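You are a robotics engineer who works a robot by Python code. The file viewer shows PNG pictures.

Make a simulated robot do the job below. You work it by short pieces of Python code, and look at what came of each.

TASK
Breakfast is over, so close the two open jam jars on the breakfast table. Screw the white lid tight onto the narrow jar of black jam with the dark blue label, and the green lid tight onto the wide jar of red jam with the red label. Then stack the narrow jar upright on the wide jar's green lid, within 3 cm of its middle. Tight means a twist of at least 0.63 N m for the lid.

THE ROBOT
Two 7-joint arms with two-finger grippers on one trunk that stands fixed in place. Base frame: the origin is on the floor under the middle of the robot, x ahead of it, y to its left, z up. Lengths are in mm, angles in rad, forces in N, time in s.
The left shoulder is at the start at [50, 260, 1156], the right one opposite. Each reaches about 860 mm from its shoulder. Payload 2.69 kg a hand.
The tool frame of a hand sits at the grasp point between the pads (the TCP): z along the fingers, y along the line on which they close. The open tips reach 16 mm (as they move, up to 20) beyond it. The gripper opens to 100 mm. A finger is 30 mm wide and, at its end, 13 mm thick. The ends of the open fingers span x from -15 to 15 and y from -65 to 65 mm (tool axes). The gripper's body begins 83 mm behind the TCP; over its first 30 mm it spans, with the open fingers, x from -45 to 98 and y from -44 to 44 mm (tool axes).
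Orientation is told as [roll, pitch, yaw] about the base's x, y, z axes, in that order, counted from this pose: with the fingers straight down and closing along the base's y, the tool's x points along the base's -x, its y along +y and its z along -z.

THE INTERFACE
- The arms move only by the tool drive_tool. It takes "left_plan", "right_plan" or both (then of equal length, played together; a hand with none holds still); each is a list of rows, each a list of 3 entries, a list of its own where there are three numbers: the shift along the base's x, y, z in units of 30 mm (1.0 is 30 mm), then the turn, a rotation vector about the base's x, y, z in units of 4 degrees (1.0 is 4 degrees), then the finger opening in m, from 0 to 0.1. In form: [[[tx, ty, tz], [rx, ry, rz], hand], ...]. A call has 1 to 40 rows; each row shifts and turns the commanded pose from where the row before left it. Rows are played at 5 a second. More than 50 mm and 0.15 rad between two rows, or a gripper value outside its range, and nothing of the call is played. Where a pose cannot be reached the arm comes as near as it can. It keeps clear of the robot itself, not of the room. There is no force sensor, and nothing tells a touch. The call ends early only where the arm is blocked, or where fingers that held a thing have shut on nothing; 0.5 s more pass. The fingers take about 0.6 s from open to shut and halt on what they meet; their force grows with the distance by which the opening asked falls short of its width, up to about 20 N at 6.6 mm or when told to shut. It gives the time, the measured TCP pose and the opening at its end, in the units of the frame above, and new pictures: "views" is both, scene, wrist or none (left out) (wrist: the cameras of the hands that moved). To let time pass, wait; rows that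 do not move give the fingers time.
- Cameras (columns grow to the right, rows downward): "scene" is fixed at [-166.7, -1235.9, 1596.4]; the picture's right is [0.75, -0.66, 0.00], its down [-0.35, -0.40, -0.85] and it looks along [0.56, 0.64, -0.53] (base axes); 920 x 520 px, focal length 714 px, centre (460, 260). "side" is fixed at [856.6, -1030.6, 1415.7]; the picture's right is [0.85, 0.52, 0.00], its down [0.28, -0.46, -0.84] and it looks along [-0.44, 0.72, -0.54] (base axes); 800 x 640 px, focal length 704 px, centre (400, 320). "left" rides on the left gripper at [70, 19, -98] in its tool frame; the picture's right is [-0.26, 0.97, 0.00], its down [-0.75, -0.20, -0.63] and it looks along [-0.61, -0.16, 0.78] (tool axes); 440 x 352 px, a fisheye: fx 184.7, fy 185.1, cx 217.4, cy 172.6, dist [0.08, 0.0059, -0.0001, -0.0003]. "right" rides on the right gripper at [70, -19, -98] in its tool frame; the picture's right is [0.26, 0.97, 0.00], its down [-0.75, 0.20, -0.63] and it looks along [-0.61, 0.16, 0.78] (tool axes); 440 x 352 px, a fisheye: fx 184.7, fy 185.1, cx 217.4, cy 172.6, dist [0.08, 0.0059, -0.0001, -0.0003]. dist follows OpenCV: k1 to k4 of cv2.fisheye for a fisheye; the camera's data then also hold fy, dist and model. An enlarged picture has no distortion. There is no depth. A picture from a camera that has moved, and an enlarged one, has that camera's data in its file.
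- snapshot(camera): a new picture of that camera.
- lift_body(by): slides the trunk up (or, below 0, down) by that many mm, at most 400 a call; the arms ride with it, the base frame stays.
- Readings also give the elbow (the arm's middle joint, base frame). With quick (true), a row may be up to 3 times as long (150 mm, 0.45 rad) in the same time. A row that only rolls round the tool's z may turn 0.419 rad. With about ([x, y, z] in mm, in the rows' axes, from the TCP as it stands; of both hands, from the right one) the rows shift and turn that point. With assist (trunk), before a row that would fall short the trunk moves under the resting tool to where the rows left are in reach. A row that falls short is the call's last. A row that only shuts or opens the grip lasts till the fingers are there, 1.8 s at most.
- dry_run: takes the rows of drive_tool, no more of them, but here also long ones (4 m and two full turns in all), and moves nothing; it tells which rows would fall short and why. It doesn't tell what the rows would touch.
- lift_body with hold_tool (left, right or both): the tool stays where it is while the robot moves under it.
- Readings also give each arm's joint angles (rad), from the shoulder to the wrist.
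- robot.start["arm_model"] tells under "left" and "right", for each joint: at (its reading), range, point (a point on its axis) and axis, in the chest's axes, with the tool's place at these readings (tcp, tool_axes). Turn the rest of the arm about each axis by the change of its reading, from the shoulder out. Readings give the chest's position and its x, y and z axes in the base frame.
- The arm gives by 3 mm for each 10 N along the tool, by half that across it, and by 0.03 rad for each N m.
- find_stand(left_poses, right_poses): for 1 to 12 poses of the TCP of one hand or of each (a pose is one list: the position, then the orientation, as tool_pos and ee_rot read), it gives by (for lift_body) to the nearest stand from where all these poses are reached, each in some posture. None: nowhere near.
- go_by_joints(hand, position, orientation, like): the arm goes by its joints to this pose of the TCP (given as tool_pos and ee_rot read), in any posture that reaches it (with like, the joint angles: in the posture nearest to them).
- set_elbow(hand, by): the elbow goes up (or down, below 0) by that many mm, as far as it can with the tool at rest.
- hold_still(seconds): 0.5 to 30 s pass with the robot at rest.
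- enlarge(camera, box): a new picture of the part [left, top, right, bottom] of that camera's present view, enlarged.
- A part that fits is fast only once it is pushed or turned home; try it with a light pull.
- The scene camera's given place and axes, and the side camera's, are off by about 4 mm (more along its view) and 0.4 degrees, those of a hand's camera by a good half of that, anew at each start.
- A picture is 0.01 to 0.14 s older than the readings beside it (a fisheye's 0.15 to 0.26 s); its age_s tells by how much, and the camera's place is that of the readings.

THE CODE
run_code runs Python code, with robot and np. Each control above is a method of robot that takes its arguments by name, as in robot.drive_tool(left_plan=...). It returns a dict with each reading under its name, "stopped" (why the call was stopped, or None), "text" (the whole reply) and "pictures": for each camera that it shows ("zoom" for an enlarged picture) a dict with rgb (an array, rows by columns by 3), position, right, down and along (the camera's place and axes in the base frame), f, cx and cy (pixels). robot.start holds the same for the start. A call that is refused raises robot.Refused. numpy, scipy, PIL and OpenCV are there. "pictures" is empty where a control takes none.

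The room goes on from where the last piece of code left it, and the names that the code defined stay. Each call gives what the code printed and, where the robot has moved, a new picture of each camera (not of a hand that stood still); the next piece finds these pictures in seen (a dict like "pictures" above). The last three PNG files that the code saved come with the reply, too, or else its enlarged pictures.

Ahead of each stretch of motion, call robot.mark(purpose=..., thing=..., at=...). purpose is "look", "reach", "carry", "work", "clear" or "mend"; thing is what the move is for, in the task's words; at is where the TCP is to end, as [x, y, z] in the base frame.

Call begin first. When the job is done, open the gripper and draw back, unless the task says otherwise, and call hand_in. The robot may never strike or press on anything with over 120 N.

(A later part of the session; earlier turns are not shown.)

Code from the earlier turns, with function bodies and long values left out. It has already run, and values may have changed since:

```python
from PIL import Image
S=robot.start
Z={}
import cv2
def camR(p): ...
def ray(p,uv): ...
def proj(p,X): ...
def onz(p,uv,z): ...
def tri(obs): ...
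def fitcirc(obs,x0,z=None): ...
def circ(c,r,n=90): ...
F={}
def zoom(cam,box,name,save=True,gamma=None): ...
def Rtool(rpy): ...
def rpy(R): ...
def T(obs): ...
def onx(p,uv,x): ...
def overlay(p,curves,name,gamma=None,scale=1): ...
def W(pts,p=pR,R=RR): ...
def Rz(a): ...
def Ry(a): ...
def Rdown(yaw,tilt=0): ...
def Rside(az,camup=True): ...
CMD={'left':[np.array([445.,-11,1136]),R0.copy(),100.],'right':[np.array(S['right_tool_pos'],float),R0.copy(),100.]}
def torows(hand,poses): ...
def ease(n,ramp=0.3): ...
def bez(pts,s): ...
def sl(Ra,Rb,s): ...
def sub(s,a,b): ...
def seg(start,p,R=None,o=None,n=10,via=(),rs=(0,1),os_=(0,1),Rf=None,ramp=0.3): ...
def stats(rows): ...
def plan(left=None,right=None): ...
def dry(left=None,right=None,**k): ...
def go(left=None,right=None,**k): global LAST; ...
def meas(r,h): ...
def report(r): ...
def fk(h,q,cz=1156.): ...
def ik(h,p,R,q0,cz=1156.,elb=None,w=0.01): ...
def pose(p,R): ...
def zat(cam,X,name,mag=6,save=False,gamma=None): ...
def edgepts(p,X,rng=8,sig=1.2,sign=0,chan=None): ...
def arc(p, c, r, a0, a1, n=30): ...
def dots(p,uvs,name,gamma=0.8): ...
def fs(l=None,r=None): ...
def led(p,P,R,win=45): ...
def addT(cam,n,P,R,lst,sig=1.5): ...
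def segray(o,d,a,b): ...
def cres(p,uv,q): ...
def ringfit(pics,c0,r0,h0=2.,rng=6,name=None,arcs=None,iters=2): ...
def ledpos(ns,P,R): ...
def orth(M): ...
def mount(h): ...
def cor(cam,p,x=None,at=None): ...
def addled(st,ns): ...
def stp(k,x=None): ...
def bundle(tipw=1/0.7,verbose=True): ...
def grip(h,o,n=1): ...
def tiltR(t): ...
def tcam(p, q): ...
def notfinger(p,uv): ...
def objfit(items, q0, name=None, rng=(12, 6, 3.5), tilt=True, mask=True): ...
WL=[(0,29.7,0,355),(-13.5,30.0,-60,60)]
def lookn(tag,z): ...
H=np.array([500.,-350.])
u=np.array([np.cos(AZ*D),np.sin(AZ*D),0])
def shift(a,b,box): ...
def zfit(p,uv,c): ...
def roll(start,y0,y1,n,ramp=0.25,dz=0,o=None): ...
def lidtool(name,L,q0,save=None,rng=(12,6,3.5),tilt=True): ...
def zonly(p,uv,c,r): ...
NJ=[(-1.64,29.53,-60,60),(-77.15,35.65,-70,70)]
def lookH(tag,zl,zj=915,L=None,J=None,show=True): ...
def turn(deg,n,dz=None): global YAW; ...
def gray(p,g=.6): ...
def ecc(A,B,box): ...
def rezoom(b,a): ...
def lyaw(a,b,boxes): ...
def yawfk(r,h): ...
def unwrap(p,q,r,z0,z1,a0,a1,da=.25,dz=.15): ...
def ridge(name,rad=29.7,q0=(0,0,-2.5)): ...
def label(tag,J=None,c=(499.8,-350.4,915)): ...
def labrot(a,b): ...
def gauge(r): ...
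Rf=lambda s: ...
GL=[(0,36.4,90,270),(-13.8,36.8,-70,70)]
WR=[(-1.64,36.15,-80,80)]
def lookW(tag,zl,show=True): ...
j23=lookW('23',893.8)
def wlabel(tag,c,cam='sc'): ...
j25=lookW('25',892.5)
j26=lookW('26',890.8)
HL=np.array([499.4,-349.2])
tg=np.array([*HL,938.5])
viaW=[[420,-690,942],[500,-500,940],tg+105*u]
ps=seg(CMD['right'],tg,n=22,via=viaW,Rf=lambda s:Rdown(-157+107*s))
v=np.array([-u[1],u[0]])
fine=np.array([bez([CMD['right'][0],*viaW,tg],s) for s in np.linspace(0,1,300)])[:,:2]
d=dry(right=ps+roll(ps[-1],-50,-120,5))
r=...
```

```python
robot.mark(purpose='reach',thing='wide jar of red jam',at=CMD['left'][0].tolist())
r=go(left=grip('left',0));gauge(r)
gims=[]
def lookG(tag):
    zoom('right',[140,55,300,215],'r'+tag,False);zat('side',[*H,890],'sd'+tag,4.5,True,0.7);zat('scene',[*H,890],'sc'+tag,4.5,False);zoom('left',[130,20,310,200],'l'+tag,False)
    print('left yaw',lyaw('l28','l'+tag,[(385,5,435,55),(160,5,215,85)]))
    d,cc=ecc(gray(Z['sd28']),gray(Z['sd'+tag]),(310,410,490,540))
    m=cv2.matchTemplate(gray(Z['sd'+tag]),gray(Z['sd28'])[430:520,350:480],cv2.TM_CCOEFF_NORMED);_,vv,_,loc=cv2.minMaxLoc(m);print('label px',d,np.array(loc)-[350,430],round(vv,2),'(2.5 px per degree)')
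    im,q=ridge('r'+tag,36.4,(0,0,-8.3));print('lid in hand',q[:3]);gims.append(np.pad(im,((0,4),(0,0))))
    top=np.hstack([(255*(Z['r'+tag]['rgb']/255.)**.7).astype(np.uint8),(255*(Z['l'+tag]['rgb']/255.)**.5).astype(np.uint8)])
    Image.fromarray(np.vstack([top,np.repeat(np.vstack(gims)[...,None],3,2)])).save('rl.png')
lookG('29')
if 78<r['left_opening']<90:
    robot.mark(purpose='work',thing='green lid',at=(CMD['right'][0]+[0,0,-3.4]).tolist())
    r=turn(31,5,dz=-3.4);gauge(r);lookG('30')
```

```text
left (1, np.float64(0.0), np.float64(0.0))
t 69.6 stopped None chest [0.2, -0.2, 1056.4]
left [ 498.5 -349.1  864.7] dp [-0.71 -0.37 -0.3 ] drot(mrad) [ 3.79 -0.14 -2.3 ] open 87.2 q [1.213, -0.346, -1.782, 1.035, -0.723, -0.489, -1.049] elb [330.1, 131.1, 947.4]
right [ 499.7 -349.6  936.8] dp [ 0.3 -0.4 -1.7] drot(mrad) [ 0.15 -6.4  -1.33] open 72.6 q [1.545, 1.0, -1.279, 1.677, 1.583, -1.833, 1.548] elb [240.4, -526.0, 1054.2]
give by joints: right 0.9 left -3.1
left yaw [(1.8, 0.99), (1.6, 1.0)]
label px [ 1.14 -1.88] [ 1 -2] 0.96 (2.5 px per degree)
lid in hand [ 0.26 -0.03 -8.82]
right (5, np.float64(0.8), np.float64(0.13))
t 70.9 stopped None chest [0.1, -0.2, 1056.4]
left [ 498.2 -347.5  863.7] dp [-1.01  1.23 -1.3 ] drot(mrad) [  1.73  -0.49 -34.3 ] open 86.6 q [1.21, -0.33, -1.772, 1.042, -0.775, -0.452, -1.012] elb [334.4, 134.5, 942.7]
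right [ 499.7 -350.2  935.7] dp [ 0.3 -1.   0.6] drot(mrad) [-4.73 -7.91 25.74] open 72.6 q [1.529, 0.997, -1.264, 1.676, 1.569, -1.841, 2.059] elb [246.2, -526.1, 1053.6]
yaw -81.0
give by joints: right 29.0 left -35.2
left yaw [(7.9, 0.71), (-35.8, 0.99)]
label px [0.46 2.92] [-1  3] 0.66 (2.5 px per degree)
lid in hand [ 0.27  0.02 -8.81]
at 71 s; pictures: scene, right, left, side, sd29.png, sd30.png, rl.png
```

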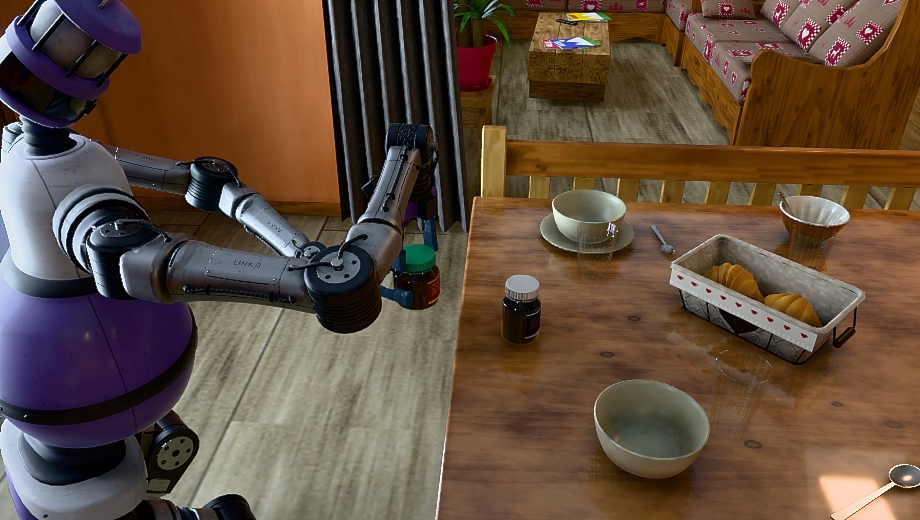

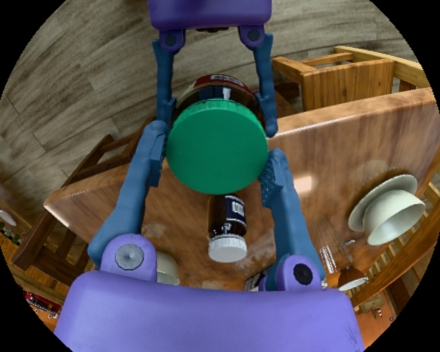

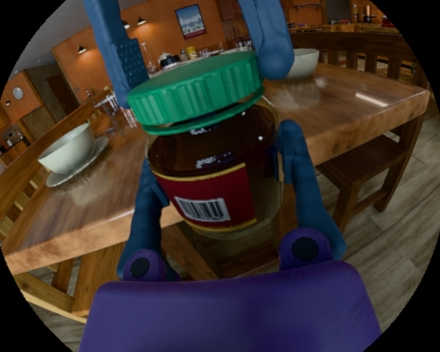

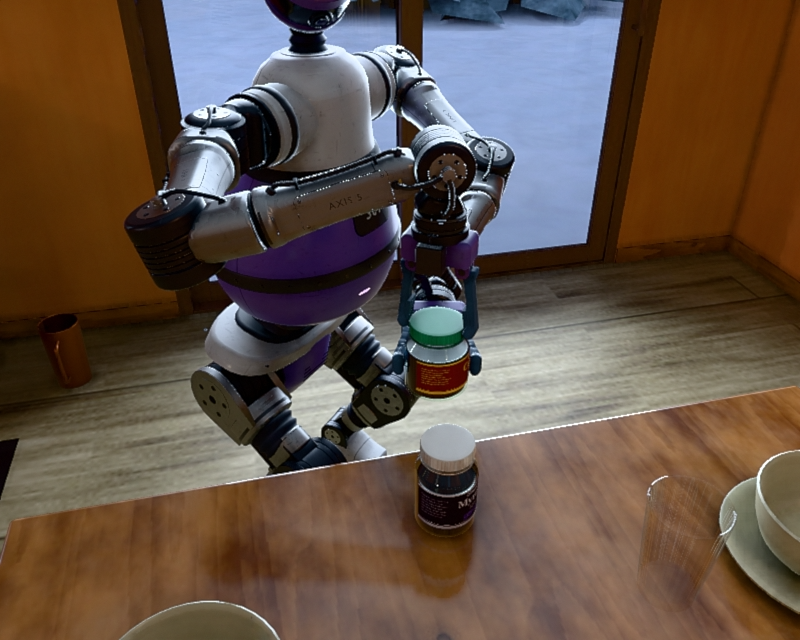

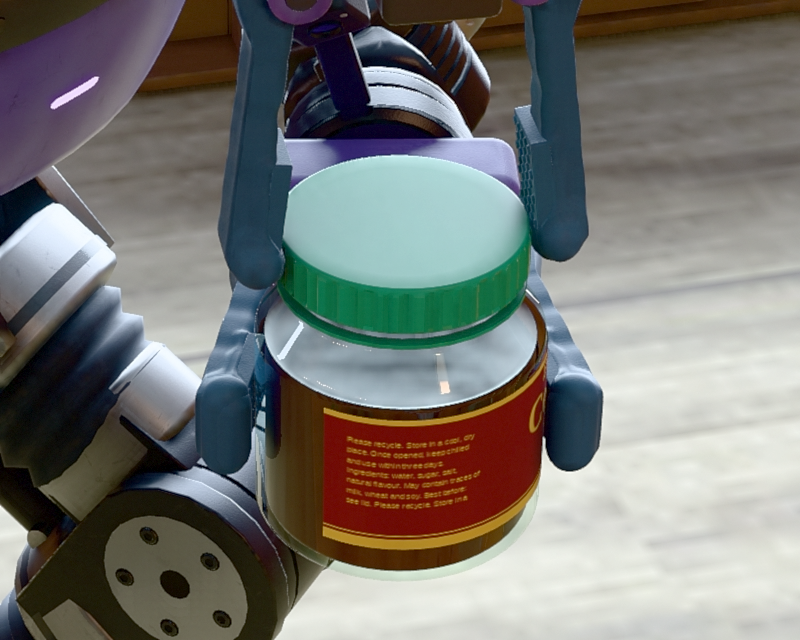

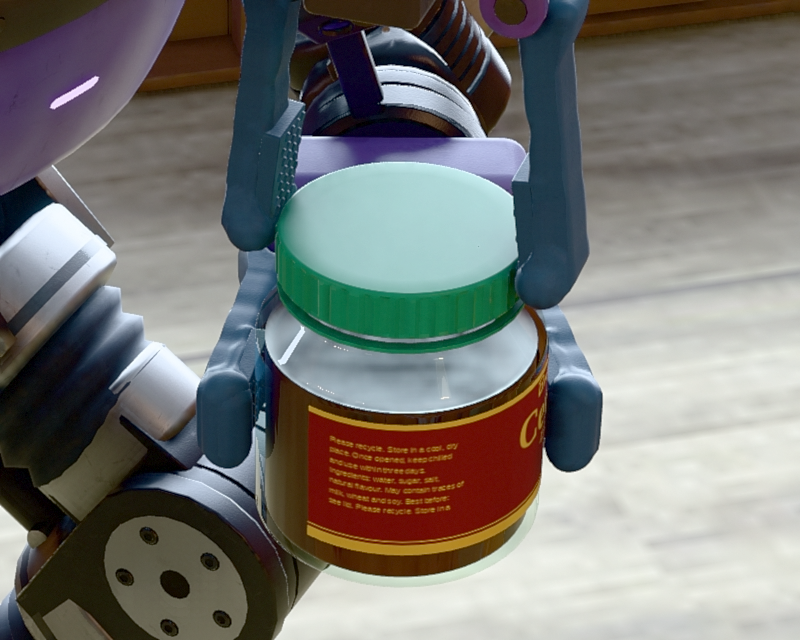

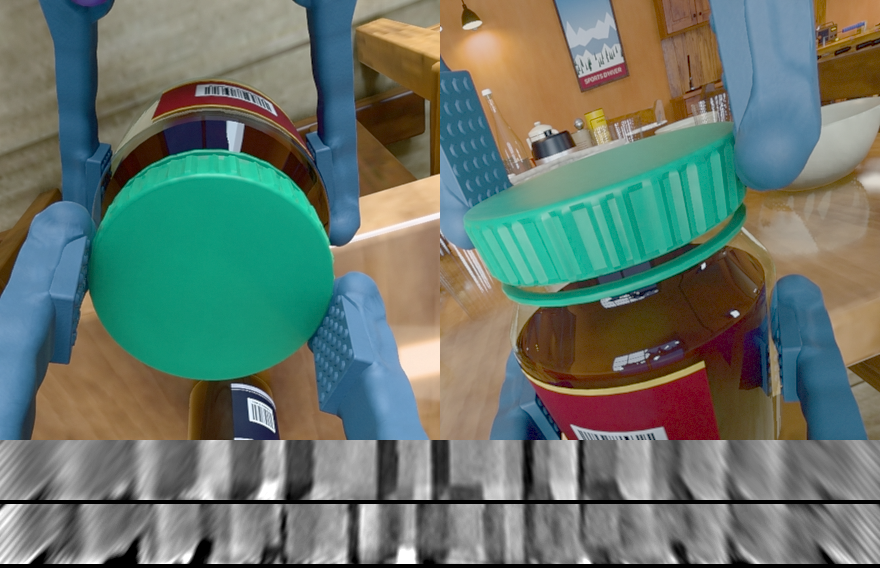

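```python
robot.mark(purpose='clear',thing='wide jar of red jam',at=(CMD['left'][0]-110*u).tolist())
cR=CMD['right'];up=[[cR[0]+[0,0,3],cR[1].copy(),0.]]
r=go(left=grip('left',0)+grip('left',100),right=up+up)
zoom('right',[140,55,300,215],'r31',False);q=ridge('r31',36.4,(0,0,-8.3))[1];print('lid in hand',q[:3],ecc(gray(Z['r30']),gray(Z['r31']),(170,78,290,125)));gauge(r)
if r['left_opening']>97 and abs(q[2]+8.8)<1.5:
    tg=np.array([409.4,-753.,907.])
    viaB=[CMD['right'][0]+45*u,[440,-600,942],[409.4,-753,942]]
    pr=seg(CMD['right'],tg,n=20,via=viaB,Rf=lambda s:Rdown(-81-64*s));pl=seg(CMD['left'],CMD['left'][0]-110*u,n=7)
    print([round(float((a[0]-b[0])[:2]@v),1) for a,b in zip(pr,pl)],[round(float((a[0]-b[0])@u),1) for a,b in zip(pr,pl)])
    d=dry(left=pl,right=pr)
    if 'every row' in d['text']:
        robot.mark(purpose='carry',thing='wide jar of red jam',at=[409.4,-753,899])
        r=go(left=pl,right=pr);YAW=-145.
        zat('side',[409,-753,880],'sd32',4.5,False);zat('scene',[409,-753,860],'sc32',4.5,False)
        print(objfit([(cor('side',Z['sd32']),GL),(cor('scene',Z['sc32']),GL)],[408.8,-752.9,896],'f1',rng=(10,4,3)))
```

```text
left (2, np.float64(0.0), np.float64(0.0))
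right (2, np.float64(3.0), np.float64(0.0))
t 72.3 stopped None chest [0.2, -0.2, 1056.4]
left [ 500.3 -348.9  865.1] dp [ 1.09 -0.17  0.1 ] drot(mrad) [5.63 1.37 0.7 ] open 99.9 q [1.213, -0.347, -1.782, 1.033, -0.716, -0.494, -1.054] elb [332.4, 127.5, 944.1]
right [ 499.9 -348.2  937.3] dp [ 0.5  1.  -0.8] drot(mrad) [-0.36 -4.11 -0.28] open 72.6 q [1.532, 0.995, -1.262, 1.676, 1.578, -1.845, 2.093] elb [243.0, -526.1, 1055.2]
lid in hand [ 0.41  0.05 -8.75] (array([-0.79,  0.87]), 0.9294222661013473)
give by joints: right -0.7 left 3.9
[-0.2, -1.2, -5.4, -14.7, -30.3, -51.5, -76.3] [9.3, 32.2, 61.1, 94.8, 133.3, 173.4, 204.9]
left (20, np.float64(19.9), np.float64(0.0))
right (20, np.float64(38.2), np.float64(0.071))
every row is in reach
left (20, np.float64(19.9), np.float64(0.0))
right (20, np.float64(38.2), np.float64(0.071))
t 76.6 stopped None chest [0.3, -0.3, 1055.9]
left [ 441.6 -255.5  863.6] dp [ 0.69 -0.06 -1.4 ] drot(mrad) [4.68 1.07 3.7 ] open 99.9 q [1.257, -0.044, -1.854, 1.593, -0.602, -0.747, -1.206] elb [359.3, 227.9, 949.5]
right [ 409.5 -754.8  904.9] dp [ 0.1 -1.8 -2.1] drot(mrad) [3.6  0.09 4.73] open 72.6 q [1.484, 1.325, -1.203, 0.812, 1.36, -1.761, 1.991] elb [148.8, -576.1, 1056.8]
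(array([ 408.12, -754.48,  896.06,    3.95,   -2.97]), 0.22)
at 77 s; pictures: scene, right, left, side, f1.png
```

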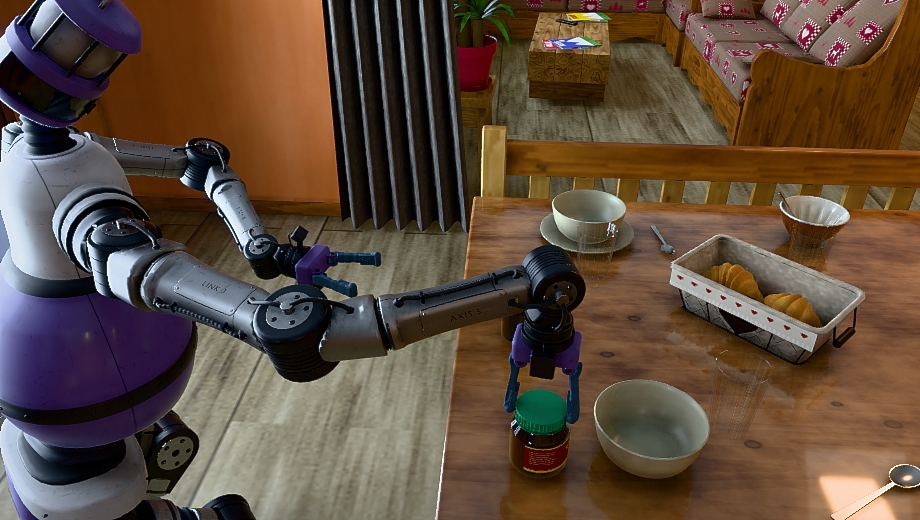

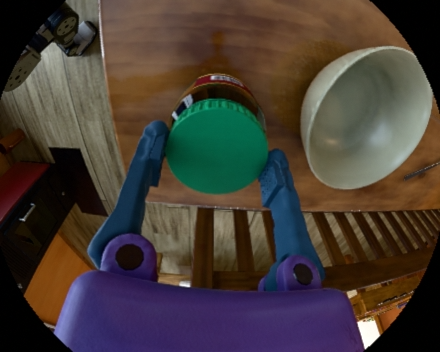

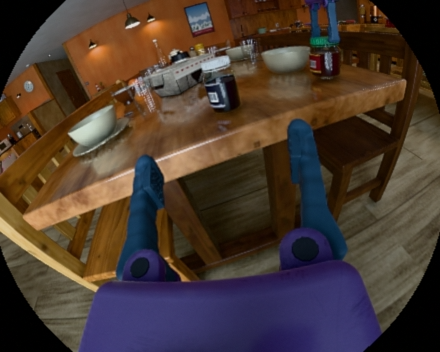

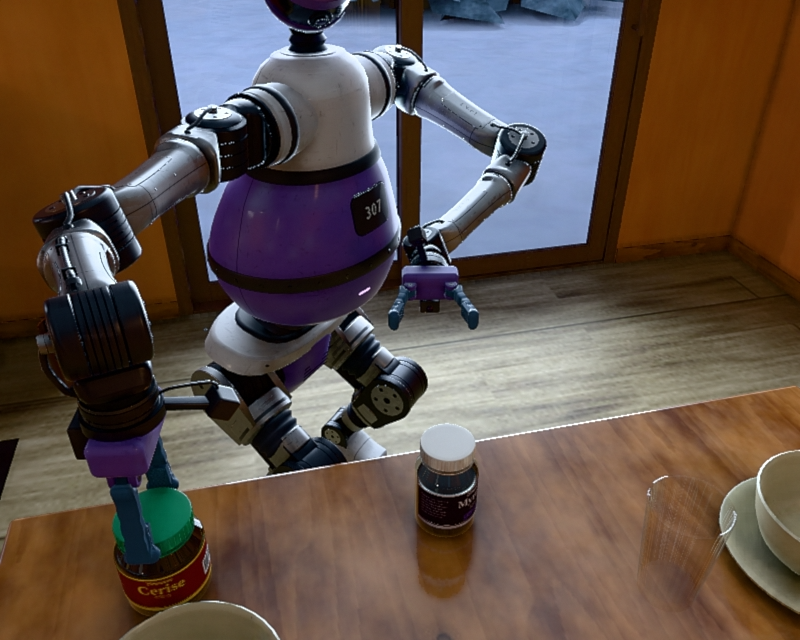

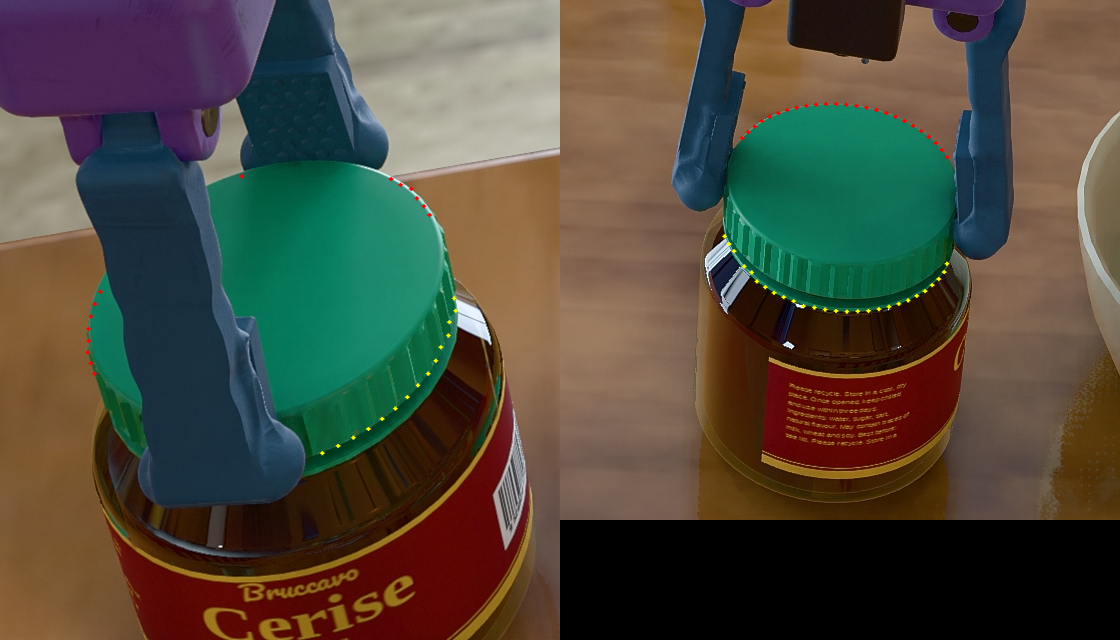

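```python
a=seg(CMD['right'],CMD['right'][0]+[0,0.5,-8.3],n=3);a+=[[a[-1][0].copy(),a[-1][1].copy(),0.],[a[-1][0].copy(),a[-1][1].copy(),92.]]
r=go(right=a)
jn,e=objfit([(cor('side',Z['sd20n']),[(0,29.7,0,355),(-13.5,30,-60,60),(-17.55-77.15,35.65,-60,70)])],[606.2,-519.8,902.4],rng=(5,3),tilt=False);print(jn,e)
tg=np.array([606.6,-520.,905.5])
c0=CMD['right'];ps=seg(c0,tg,o=82,n=16,via=[c0[0]+[0,0,80],[508,-636,965],tg+[0,0,85]],Rf=lambda s:Rdown(-145+23*s),os_=(.3,.6))
print(np.array([p[0] for p in ps]))
d=dry(right=ps)
if 'every row' in d['text'] and r['right_opening']>88:
    robot.mark(purpose='reach',thing='narrow jar of black jam',at=tg.tolist())
    r=go(right=ps+ps[-1:]);YAW=-122.
    zoom('right',[150,75,290,215],'r33',True,.8)
    print('lid rel TCP',lidtool('r33',[(0,29.7,70,290)],[0,0,-2.5],rng=(8,4,3),tilt=False))
    zat('side',[409,-753,860],'sd33',4.2,False);zat('scene',[409,-753,850],'sc33',4.5,False)
    GL2=[(0,36.4,90,270),(-18-1.64,36.15,-70,70)]
    wtop,e=objfit([(cor('side',Z['sd33']),GL2),(cor('scene',Z['sc33']),GL2)],[408.5,-753.5,891],'f1',rng=(6,4,3));print('wide',wtop,e)
```

```text
right (5, np.float64(3.3), np.float64(0.0))
t 78.3 stopped None chest [-0.4, -0.4, 1057.6]
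left [ 441.3 -255.   863.8] dp [ 0.39  0.44 -1.2 ] drot(mrad) [3.73 0.69 3.7 ] open 99.9 q [1.255, -0.044, -1.854, 1.593, -0.604, -0.747, -1.206] elb [359.3, 227.9, 949.5]
right [ 408.5 -750.3  899.7] dp [-0.9  2.2  1. ] drot(mrad) [1.64 1.15 4.73] open 92.4 q [1.454, 1.339, -1.203, 0.84, 1.381, -1.74, 2.007] elb [145.9, -574.4, 1053.6]
[ 605.38 -521.05  902.98   -0.      0.  ] 0.17
[[ 409.5  -752.38  902.76]
 [ 410.86 -750.77  913.51]
 [ 415.89 -744.83  927.5 ]
 [ 426.52 -732.29  941.12]
 [ 442.64 -713.26  952.04]
 [ 462.42 -689.91  959.67]
 [ 484.61 -663.74  964.53]
 [ 508.   -636.16  966.94]
 [ 531.39 -608.59  966.92]
 [ 553.58 -582.44  964.24]
 [ 573.36 -559.13  958.39]
 [ 589.48 -540.15  948.63]
 [ 600.11 -527.64  935.37]
 [ 605.14 -521.72  921.08]
 [ 606.5  -520.12  909.81]
 [ 606.6  -520.    905.5 ]]
right (16, np.float64(36.2), np.float64(0.032))
every row is in reach
right (17, np.float64(36.2), np.float64(0.032))
t 81.7 stopped None chest [-0.3, -0.4, 1057.3]
left [ 441.4 -255.   864. ] dp [ 0.49  0.44 -1.  ] drot(mrad) [3.76 0.52 4.7 ] open 99.9 q [1.253, -0.044, -1.85, 1.593, -0.602, -0.747, -1.211] elb [361.6, 226.6, 947.8]
right [ 607.1 -519.1  907.3] dp [0.5 0.9 1.8] drot(mrad) [-1.69  1.06 -2.7 ] open 82.3 q [1.545, 0.805, -1.267, 0.784, 1.353, -1.758, 2.087] elb [295.0, -484.5, 1055.0]
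lid rel TCP (array([ 0.1 , -2.11, -7.38, -0.  ,  0.  ]), 0.01)
wide [ 407.37 -751.85  890.74   -0.3     0.03] 0.15
at 82 s; pictures: scene, right, left, side, r33.png, f1.png
```

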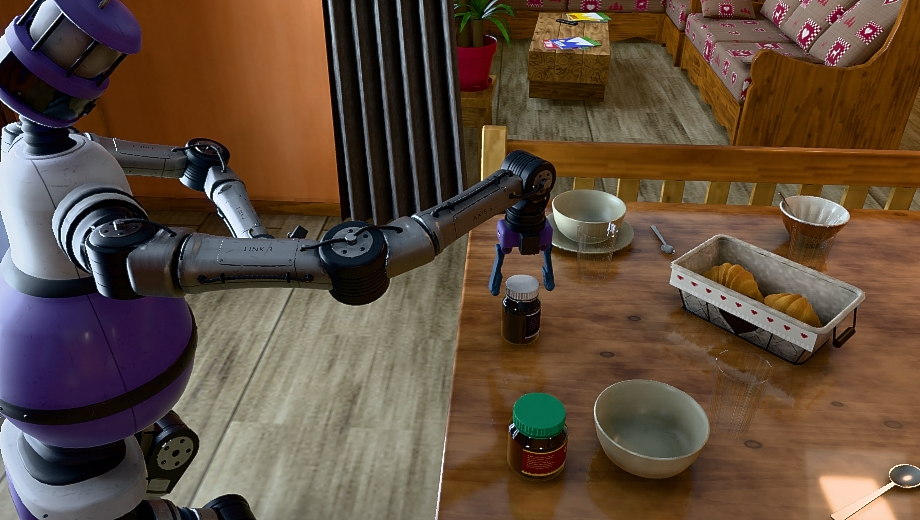

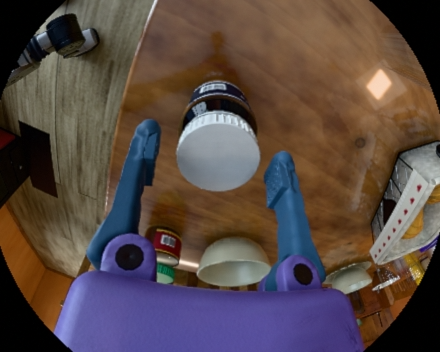

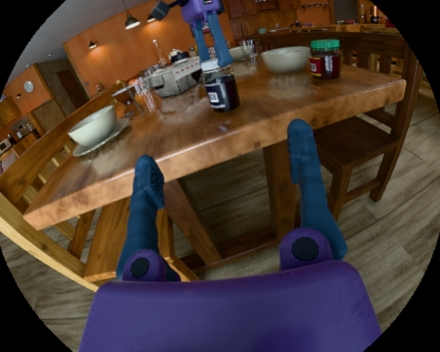

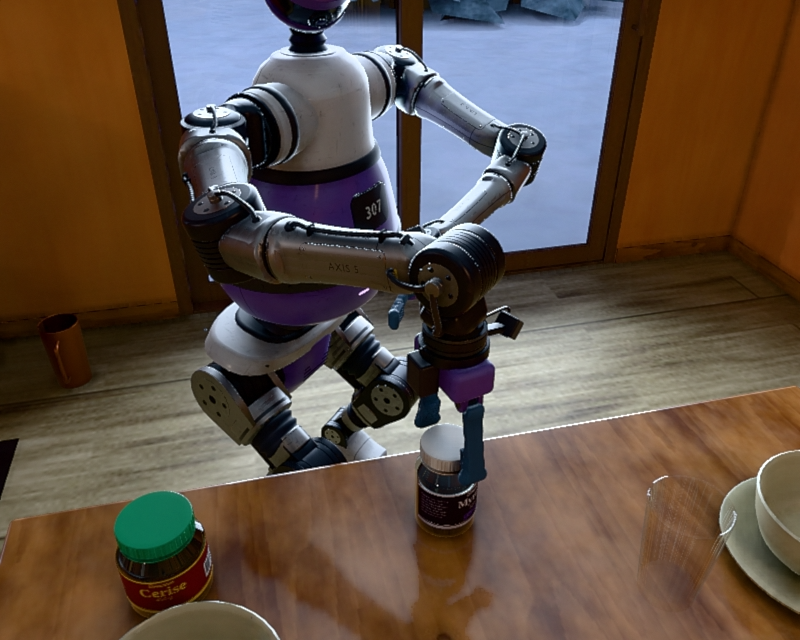

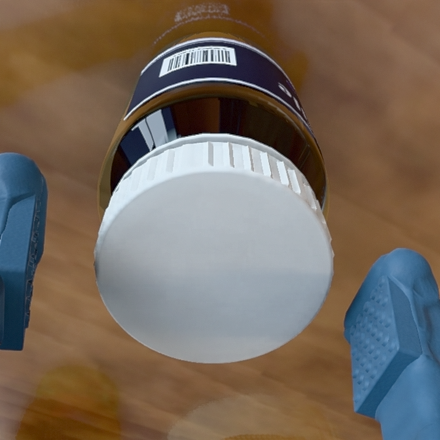

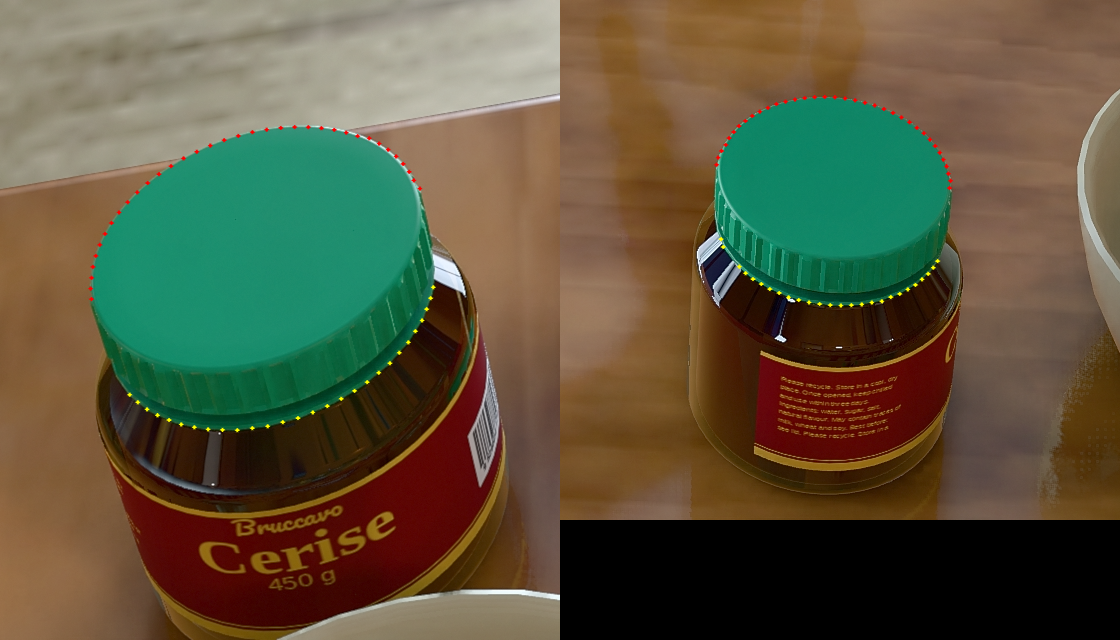

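```python
c0=CMD['right'];p=c0[0]+[-0.7,-1.6,-2]
r=go(right=[[p,c0[1].copy(),82.],[p.copy(),c0[1].copy(),0.]])
zoom('right',[150,75,290,215],'r34',False);print('lid rel TCP',lidtool('r34',[(0,29.7,70,290)],[0,0,-3],rng=(8,4,3),tilt=False))
zgrip=CMD['right'][0][2]
if 56<r['right_opening']<61:
    robot.mark(purpose='carry',thing='narrow jar of black jam',at=[408,-752,1005])
    r=robot.lift_body(by=80)
    for h in CMD: CMD[h][0]=CMD[h][0]+[0,0,80]
    report(r);LAST=r
    zoom('right',[150,75,290,215],'r35',False);print(ecc(gray(Z['r34']),gray(Z['r35']),(140,35,280,100)))
    Image.fromarray(np.hstack([Z['r34']['rgb'],Z['r35']['rgb']])).save('rr.png')
```

```text
right (2, np.float64(2.7), np.float64(0.0))
t 82.9 stopped None chest [-0.4, -0.4, 1057.3]
left [ 441.3 -255.   864. ] dp [ 0.39  0.44 -1.  ] drot(mrad) [4.75 0.65 1.7 ] open 99.9 q [1.253, -0.044, -1.85, 1.593, -0.602, -0.747, -1.211] elb [361.6, 226.6, 947.8]
right [ 606.1 -520.7  902.9] dp [ 0.2  0.9 -0.6] drot(mrad) [-3.6 -0.1 -1.7] open 59.4 q [1.539, 0.81, -1.265, 0.784, 1.351, -1.752, 2.08] elb [291.0, -485.1, 1056.5]
lid rel TCP (array([-0.35, -0.55, -2.28,  0.  ,  0.  ]), 0.01)
t 84.4 stopped None chest [1.2, -1.2, 1136.9]
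left [ 441.8 -254.6  943.3] dp [ 0.89  0.84 -1.7 ] drot(mrad) [4.35 2.03 2.7 ] open 99.9 q [1.253, -0.04, -1.85, 1.595, -0.602, -0.745, -1.211] elb [362.8, 229.2, 1030.0]
right [ 606.2 -522.7  983.5] dp [ 0.3 -1.1  0. ] drot(mrad) [-2.54  1.59 -1.7 ] open 59.4 q [1.55, 0.812, -1.292, 0.782, 1.37, -1.745, 2.082] elb [289.1, -483.9, 1139.9]
(array([ 0.02, -0.08]), 0.9797564320723599)
at 85 s; pictures: scene, right, left, side, rr.png
```

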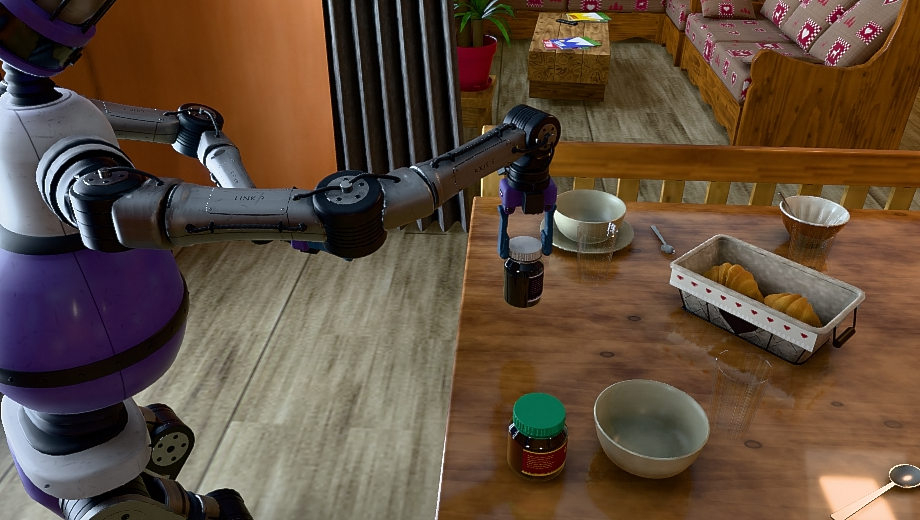

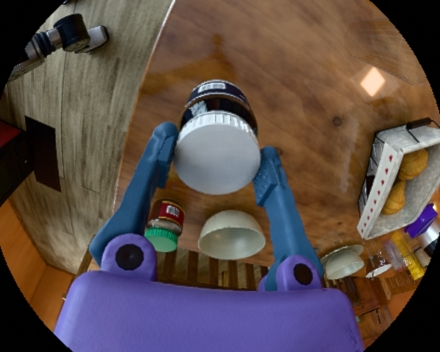

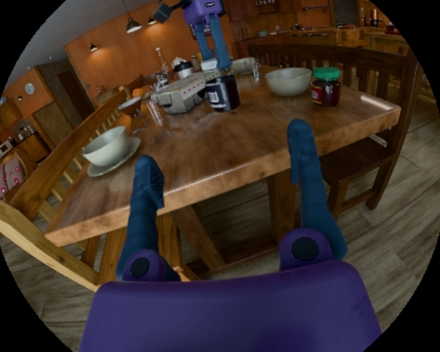

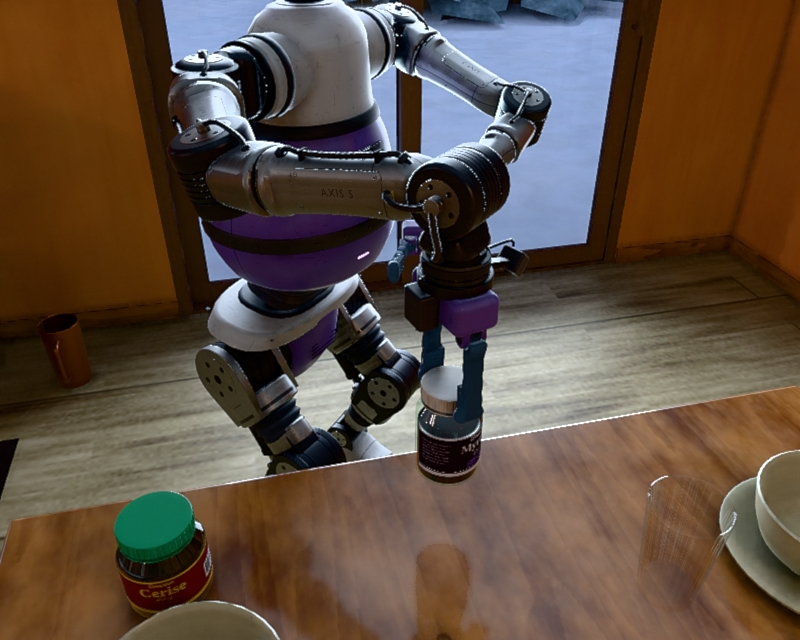

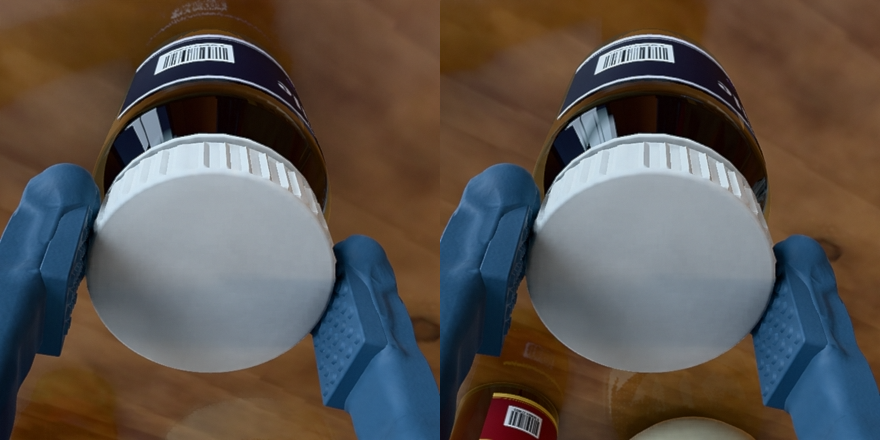

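```python
tg=np.array([408.3,-751.0,1013.])
c0=CMD['right'];ps=seg(c0,tg,n=15,via=[[590,-540,1030],[408.3,-751,1045]],Rf=lambda s:Rdown(-122-20*s))
dn=seg(ps[-1],tg-[0,0,10],n=3)
d=dry(right=ps+dn+seg(dn[-1],[370,-600,1075],n=10,via=[tg+[0,0,65]]))
if 'every row' in d['text']:
    r=go(right=ps);YAW=-142.
    zat('side',[408,-752,935],'sd36',3,False);zat('scene',[408,-752,925],'sc36',3.2,False)
    sd,sc=cor('side',Z['sd36']),cor('scene',Z['sc36'])
    q,e=objfit([(sd,NJ),(sc,NJ)],[407.4,-751.9,992.5],'f1',rng=(7,3,2.5));print(q,e,'base',q[:3]+tiltR(q[3:])@[0,0,-94.85],'green top',wtop[:3])
```

```text
right (28, np.float64(37.1), np.float64(0.03))
every row is in reach
right (15, np.float64(37.1), np.float64(0.03))
t 87.9 stopped None chest [0.9, -1.2, 1136.9]
left [ 442.3 -255.8  944.6] dp [ 1.39 -0.36 -0.4 ] drot(mrad) [2.72 0.63 2.7 ] open 99.9 q [1.251, -0.04, -1.847, 1.597, -0.602, -0.744, -1.216] elb [361.3, 226.7, 1030.3]
right [ 407.9 -751.3 1012.5] dp [-0.4 -0.3 -0.5] drot(mrad) [-3.25  2.54  0.37] open 59.4 q [1.599, 1.316, -1.262, 0.806, 1.335, -1.817, 1.941] elb [151.8, -574.6, 1142.5]
[ 408.09 -751.6   994.22    0.11    0.27] 0.08 base [ 407.64 -751.42  899.37] green top [ 407.37 -751.85  890.74]
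at 88 s; pictures: scene, right, left, side, f1.png
```

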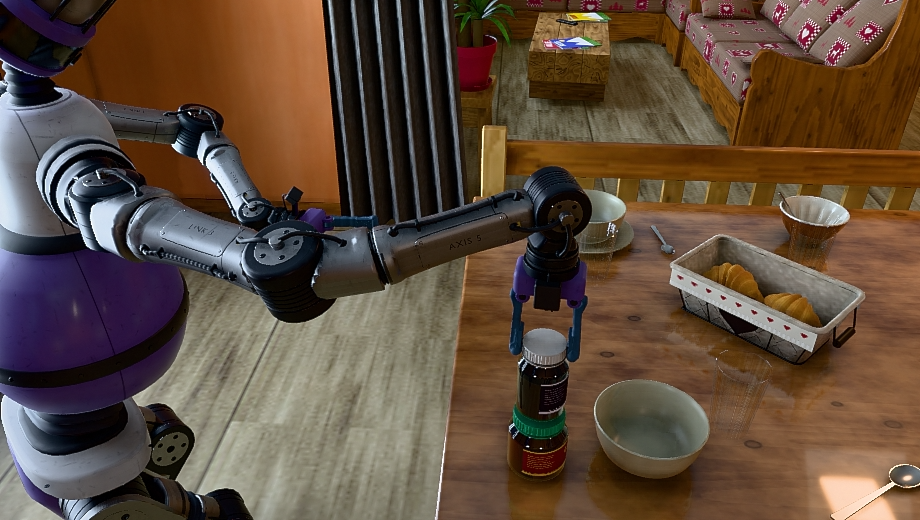

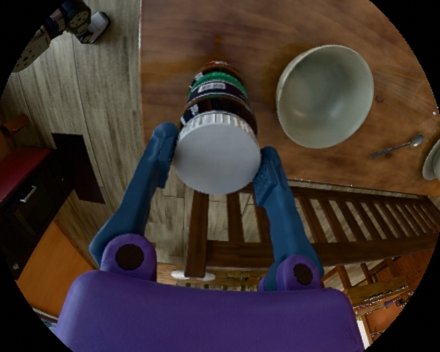

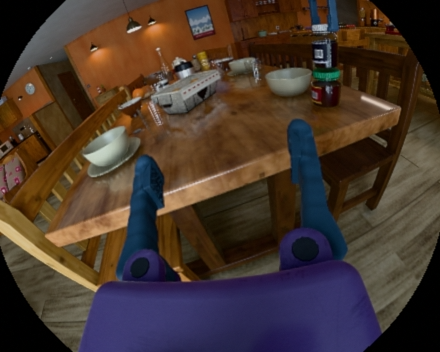

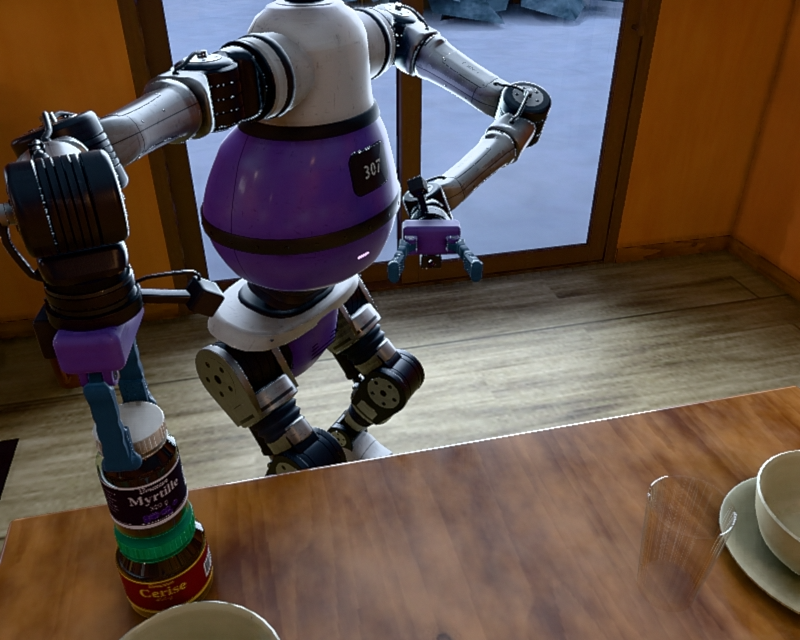

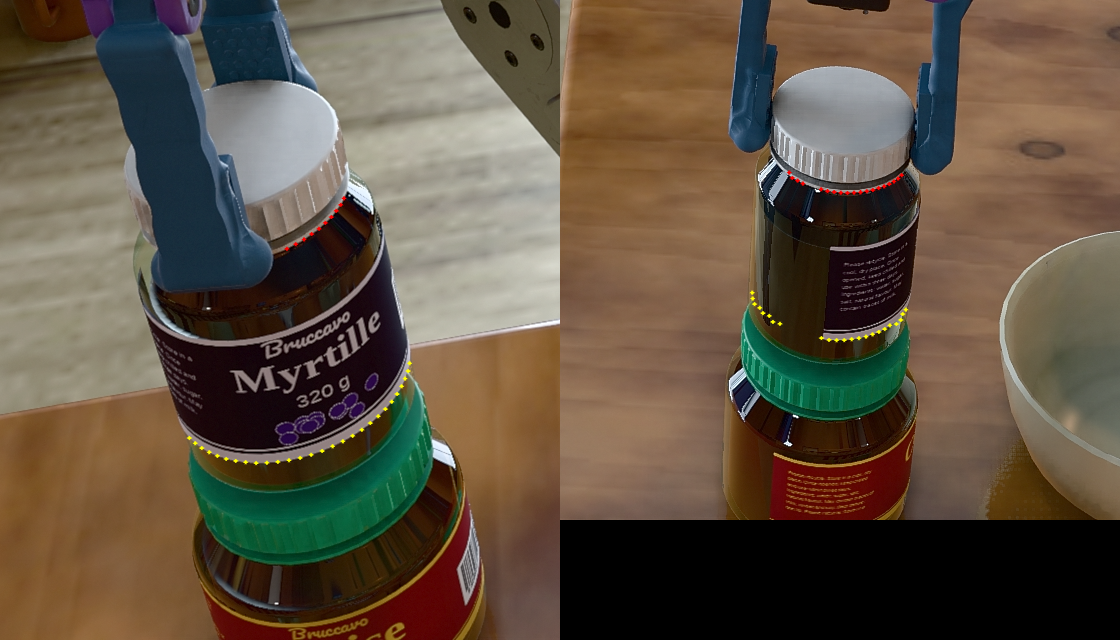

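```python
r=go(right=seg(CMD['right'],CMD['right'][0]+[0,-.3,-10.2],n=4))
def stackfit(tag,name=None):
    zat('side',[408,-752,925],'sd'+tag,2.7,False);zat('scene',[408,-752,910],'sc'+tag,3,False)
    sd,sc=cor('side',Z['sd'+tag]),cor('scene',Z['sc'+tag])
    q,e=objfit([(sd,NJ),(sc,NJ)],[407.4,-751.9,985.8],name,rng=(6,3,2.5));b=q[:3]+tiltR(q[3:])@[0,0,-94.85]
    w,_=objfit([(sd,WR),(sc,WR)],[407.4,-751.9,872.8],rng=(3,2.5),tilt=False);print('narrow',q,e,'base',b,'wide ring',w[:3],'offset',np.linalg.norm(b[:2]-w[:2]));return b
b=stackfit('37')
if abs(b[2]-wtop[2])<1.5:
    end=np.array([370.,-600,1075]);robot.mark(purpose='clear',thing='narrow jar of black jam',at=end.tolist())
    a=grip('right',95);r=go(right=a+seg(a[-1],end,n=10,via=[a[-1][0]+[0,0,60],a[-1][0]+[-5,20,72]]))
    stackfit('38','f1')
```

```text
right (4, np.float64(3.2), np.float64(0.0))
t 88.9 stopped None chest [-0.3, -0.3, 1136.2]
left [ 442.  -255.5  945. ] dp [ 1.09 -0.06  0.  ] drot(mrad) [5.77 0.55 1.7 ] open 99.9 q [1.251, -0.04, -1.847, 1.597, -0.602, -0.744, -1.216] elb [361.3, 226.7, 1030.3]
right [ 409.3 -751.8 1006.4] dp [ 1.  -0.5  3.6] drot(mrad) [-2.02  0.96  0.37] open 59.4 q [1.574, 1.323, -1.26, 0.813, 1.351, -1.798, 1.944] elb [153.3, -574.7, 1143.2]
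narrow [ 408.12 -751.35  986.7     0.19    0.2 ] 0.09 base [ 407.78 -751.03  891.85] wide ring [ 407.42 -752.09  872.93] offset 1.1150494996199514
right (11, np.float64(35.6), np.float64(0.0))
t 92.0 stopped None chest [-0.3, -0.3, 1136.1]
left [ 442.  -255.4  944.9] dp [ 1.09  0.04 -0.1 ] drot(mrad) [3.77 0.48 1.7 ] open 99.9 q [1.251, -0.04, -1.847, 1.597, -0.602, -0.744, -1.216] elb [361.3, 226.7, 1030.3]
right [ 369.7 -599.2 1075.8] dp [-0.3  0.8  0.8] drot(mrad) [-4.04  1.92 -1.63] open 95.3 q [1.58, 1.536, -1.14, 1.573, 1.567, -2.012, 2.515] elb [78.7, -590.2, 1143.4]
narrow [ 408.17 -751.42  986.88    0.24    0.12] 0.08 base [ 407.96 -751.02  892.03] wide ring [ 407.42 -752.04  872.93] offset 1.1647790804257208
at 92 s; pictures: scene, right, left, side, f1.png
```

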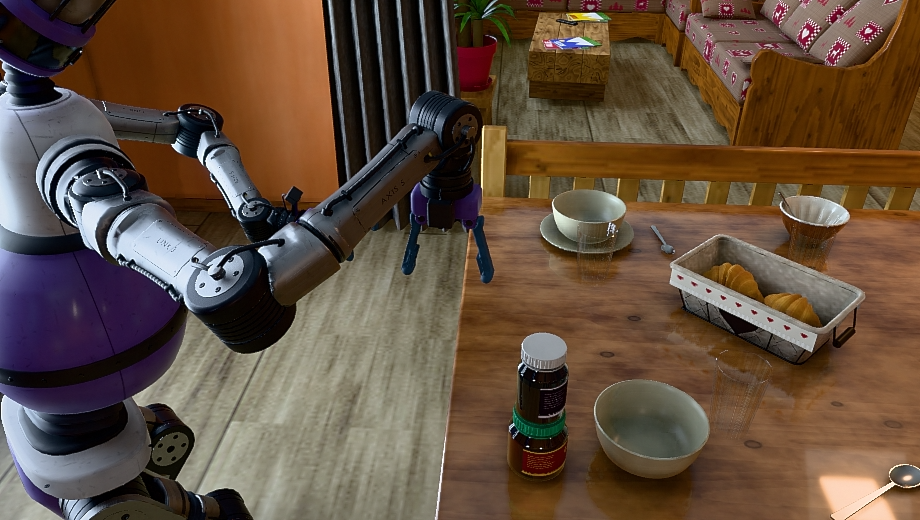

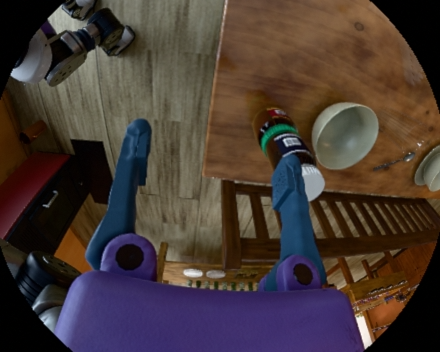

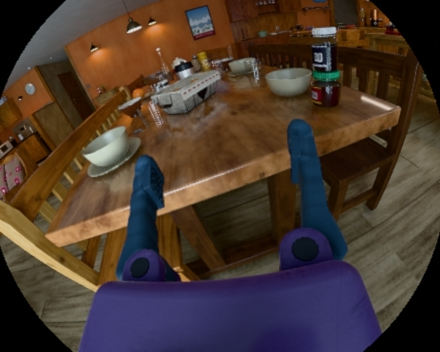

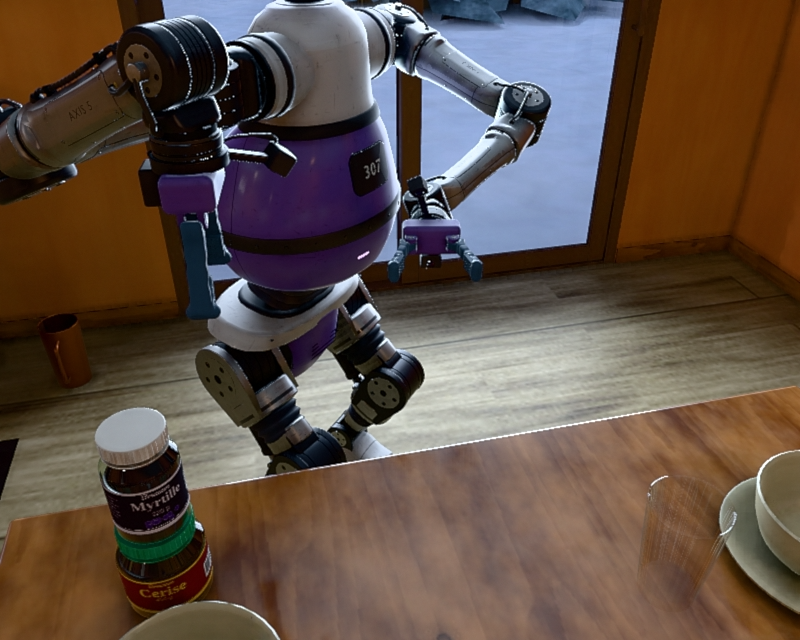

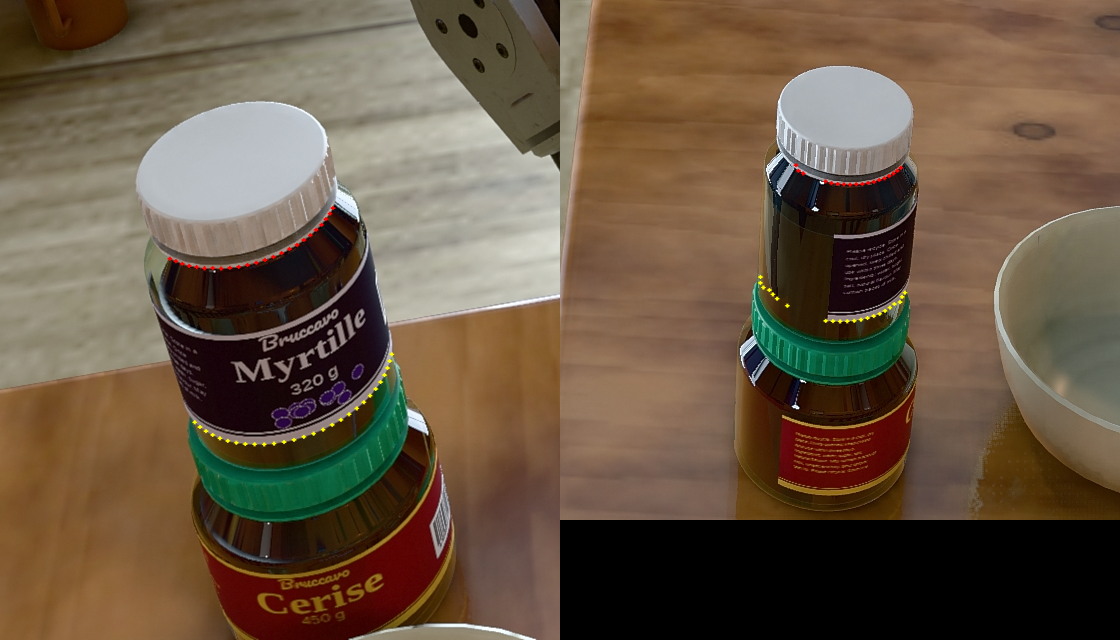

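```python
sd,sc=cor('side',Z['sd38']),cor('scene',Z['sc38'])
l,e=objfit([(sd,WL),(sc,WL)],[408.2,-751.4,1004.6],rng=(4,3));print('white lid over ring',l[2]-986.88,l[3:],'green lid over ring',wtop[2]-872.93)
a=S['pictures']['scene']['rgb'][170:,440:];b=seen['scene']['rgb'][170:,440:]
Image.fromarray(cv2.resize(np.hstack([a,b]),None,fx=1.6,fy=1.6,interpolation=cv2.INTER_CUBIC)).save('cmp.png')
```

```text
white lid over ring 17.444883151070485 [ 0.  -0.1] green lid over ring 17.808035665206035
at 92 s; pictures: cmp.png
```

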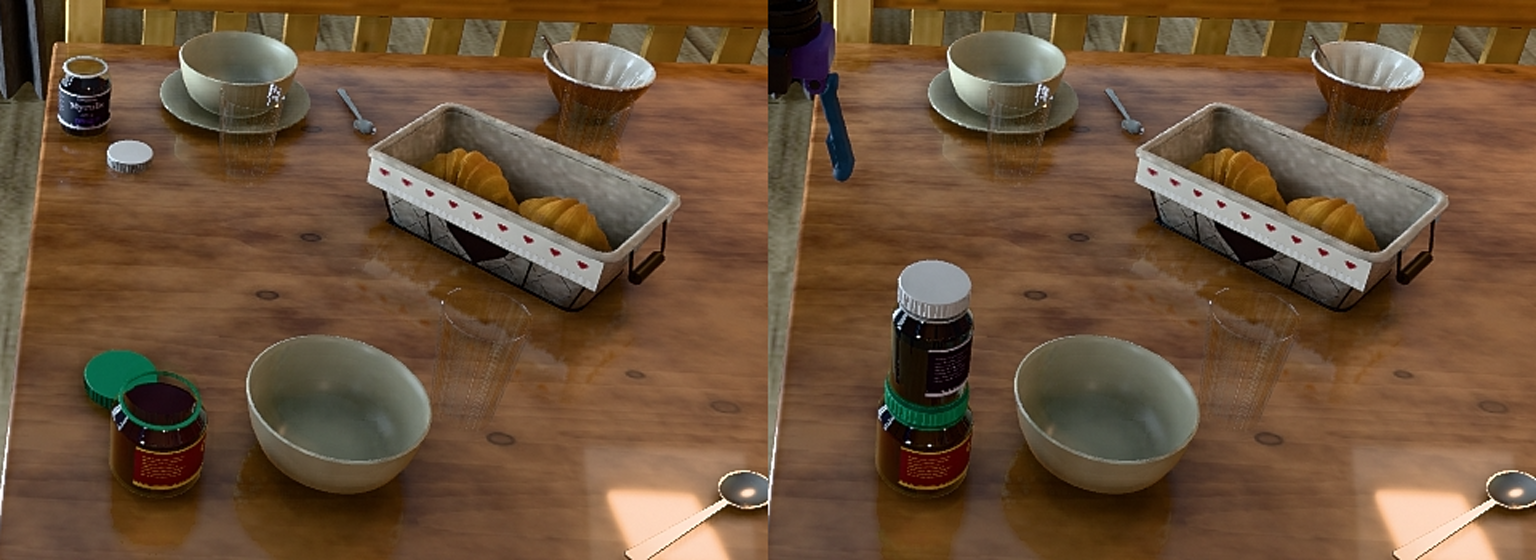

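Request:
hand_in()

```text
Handed in.
```

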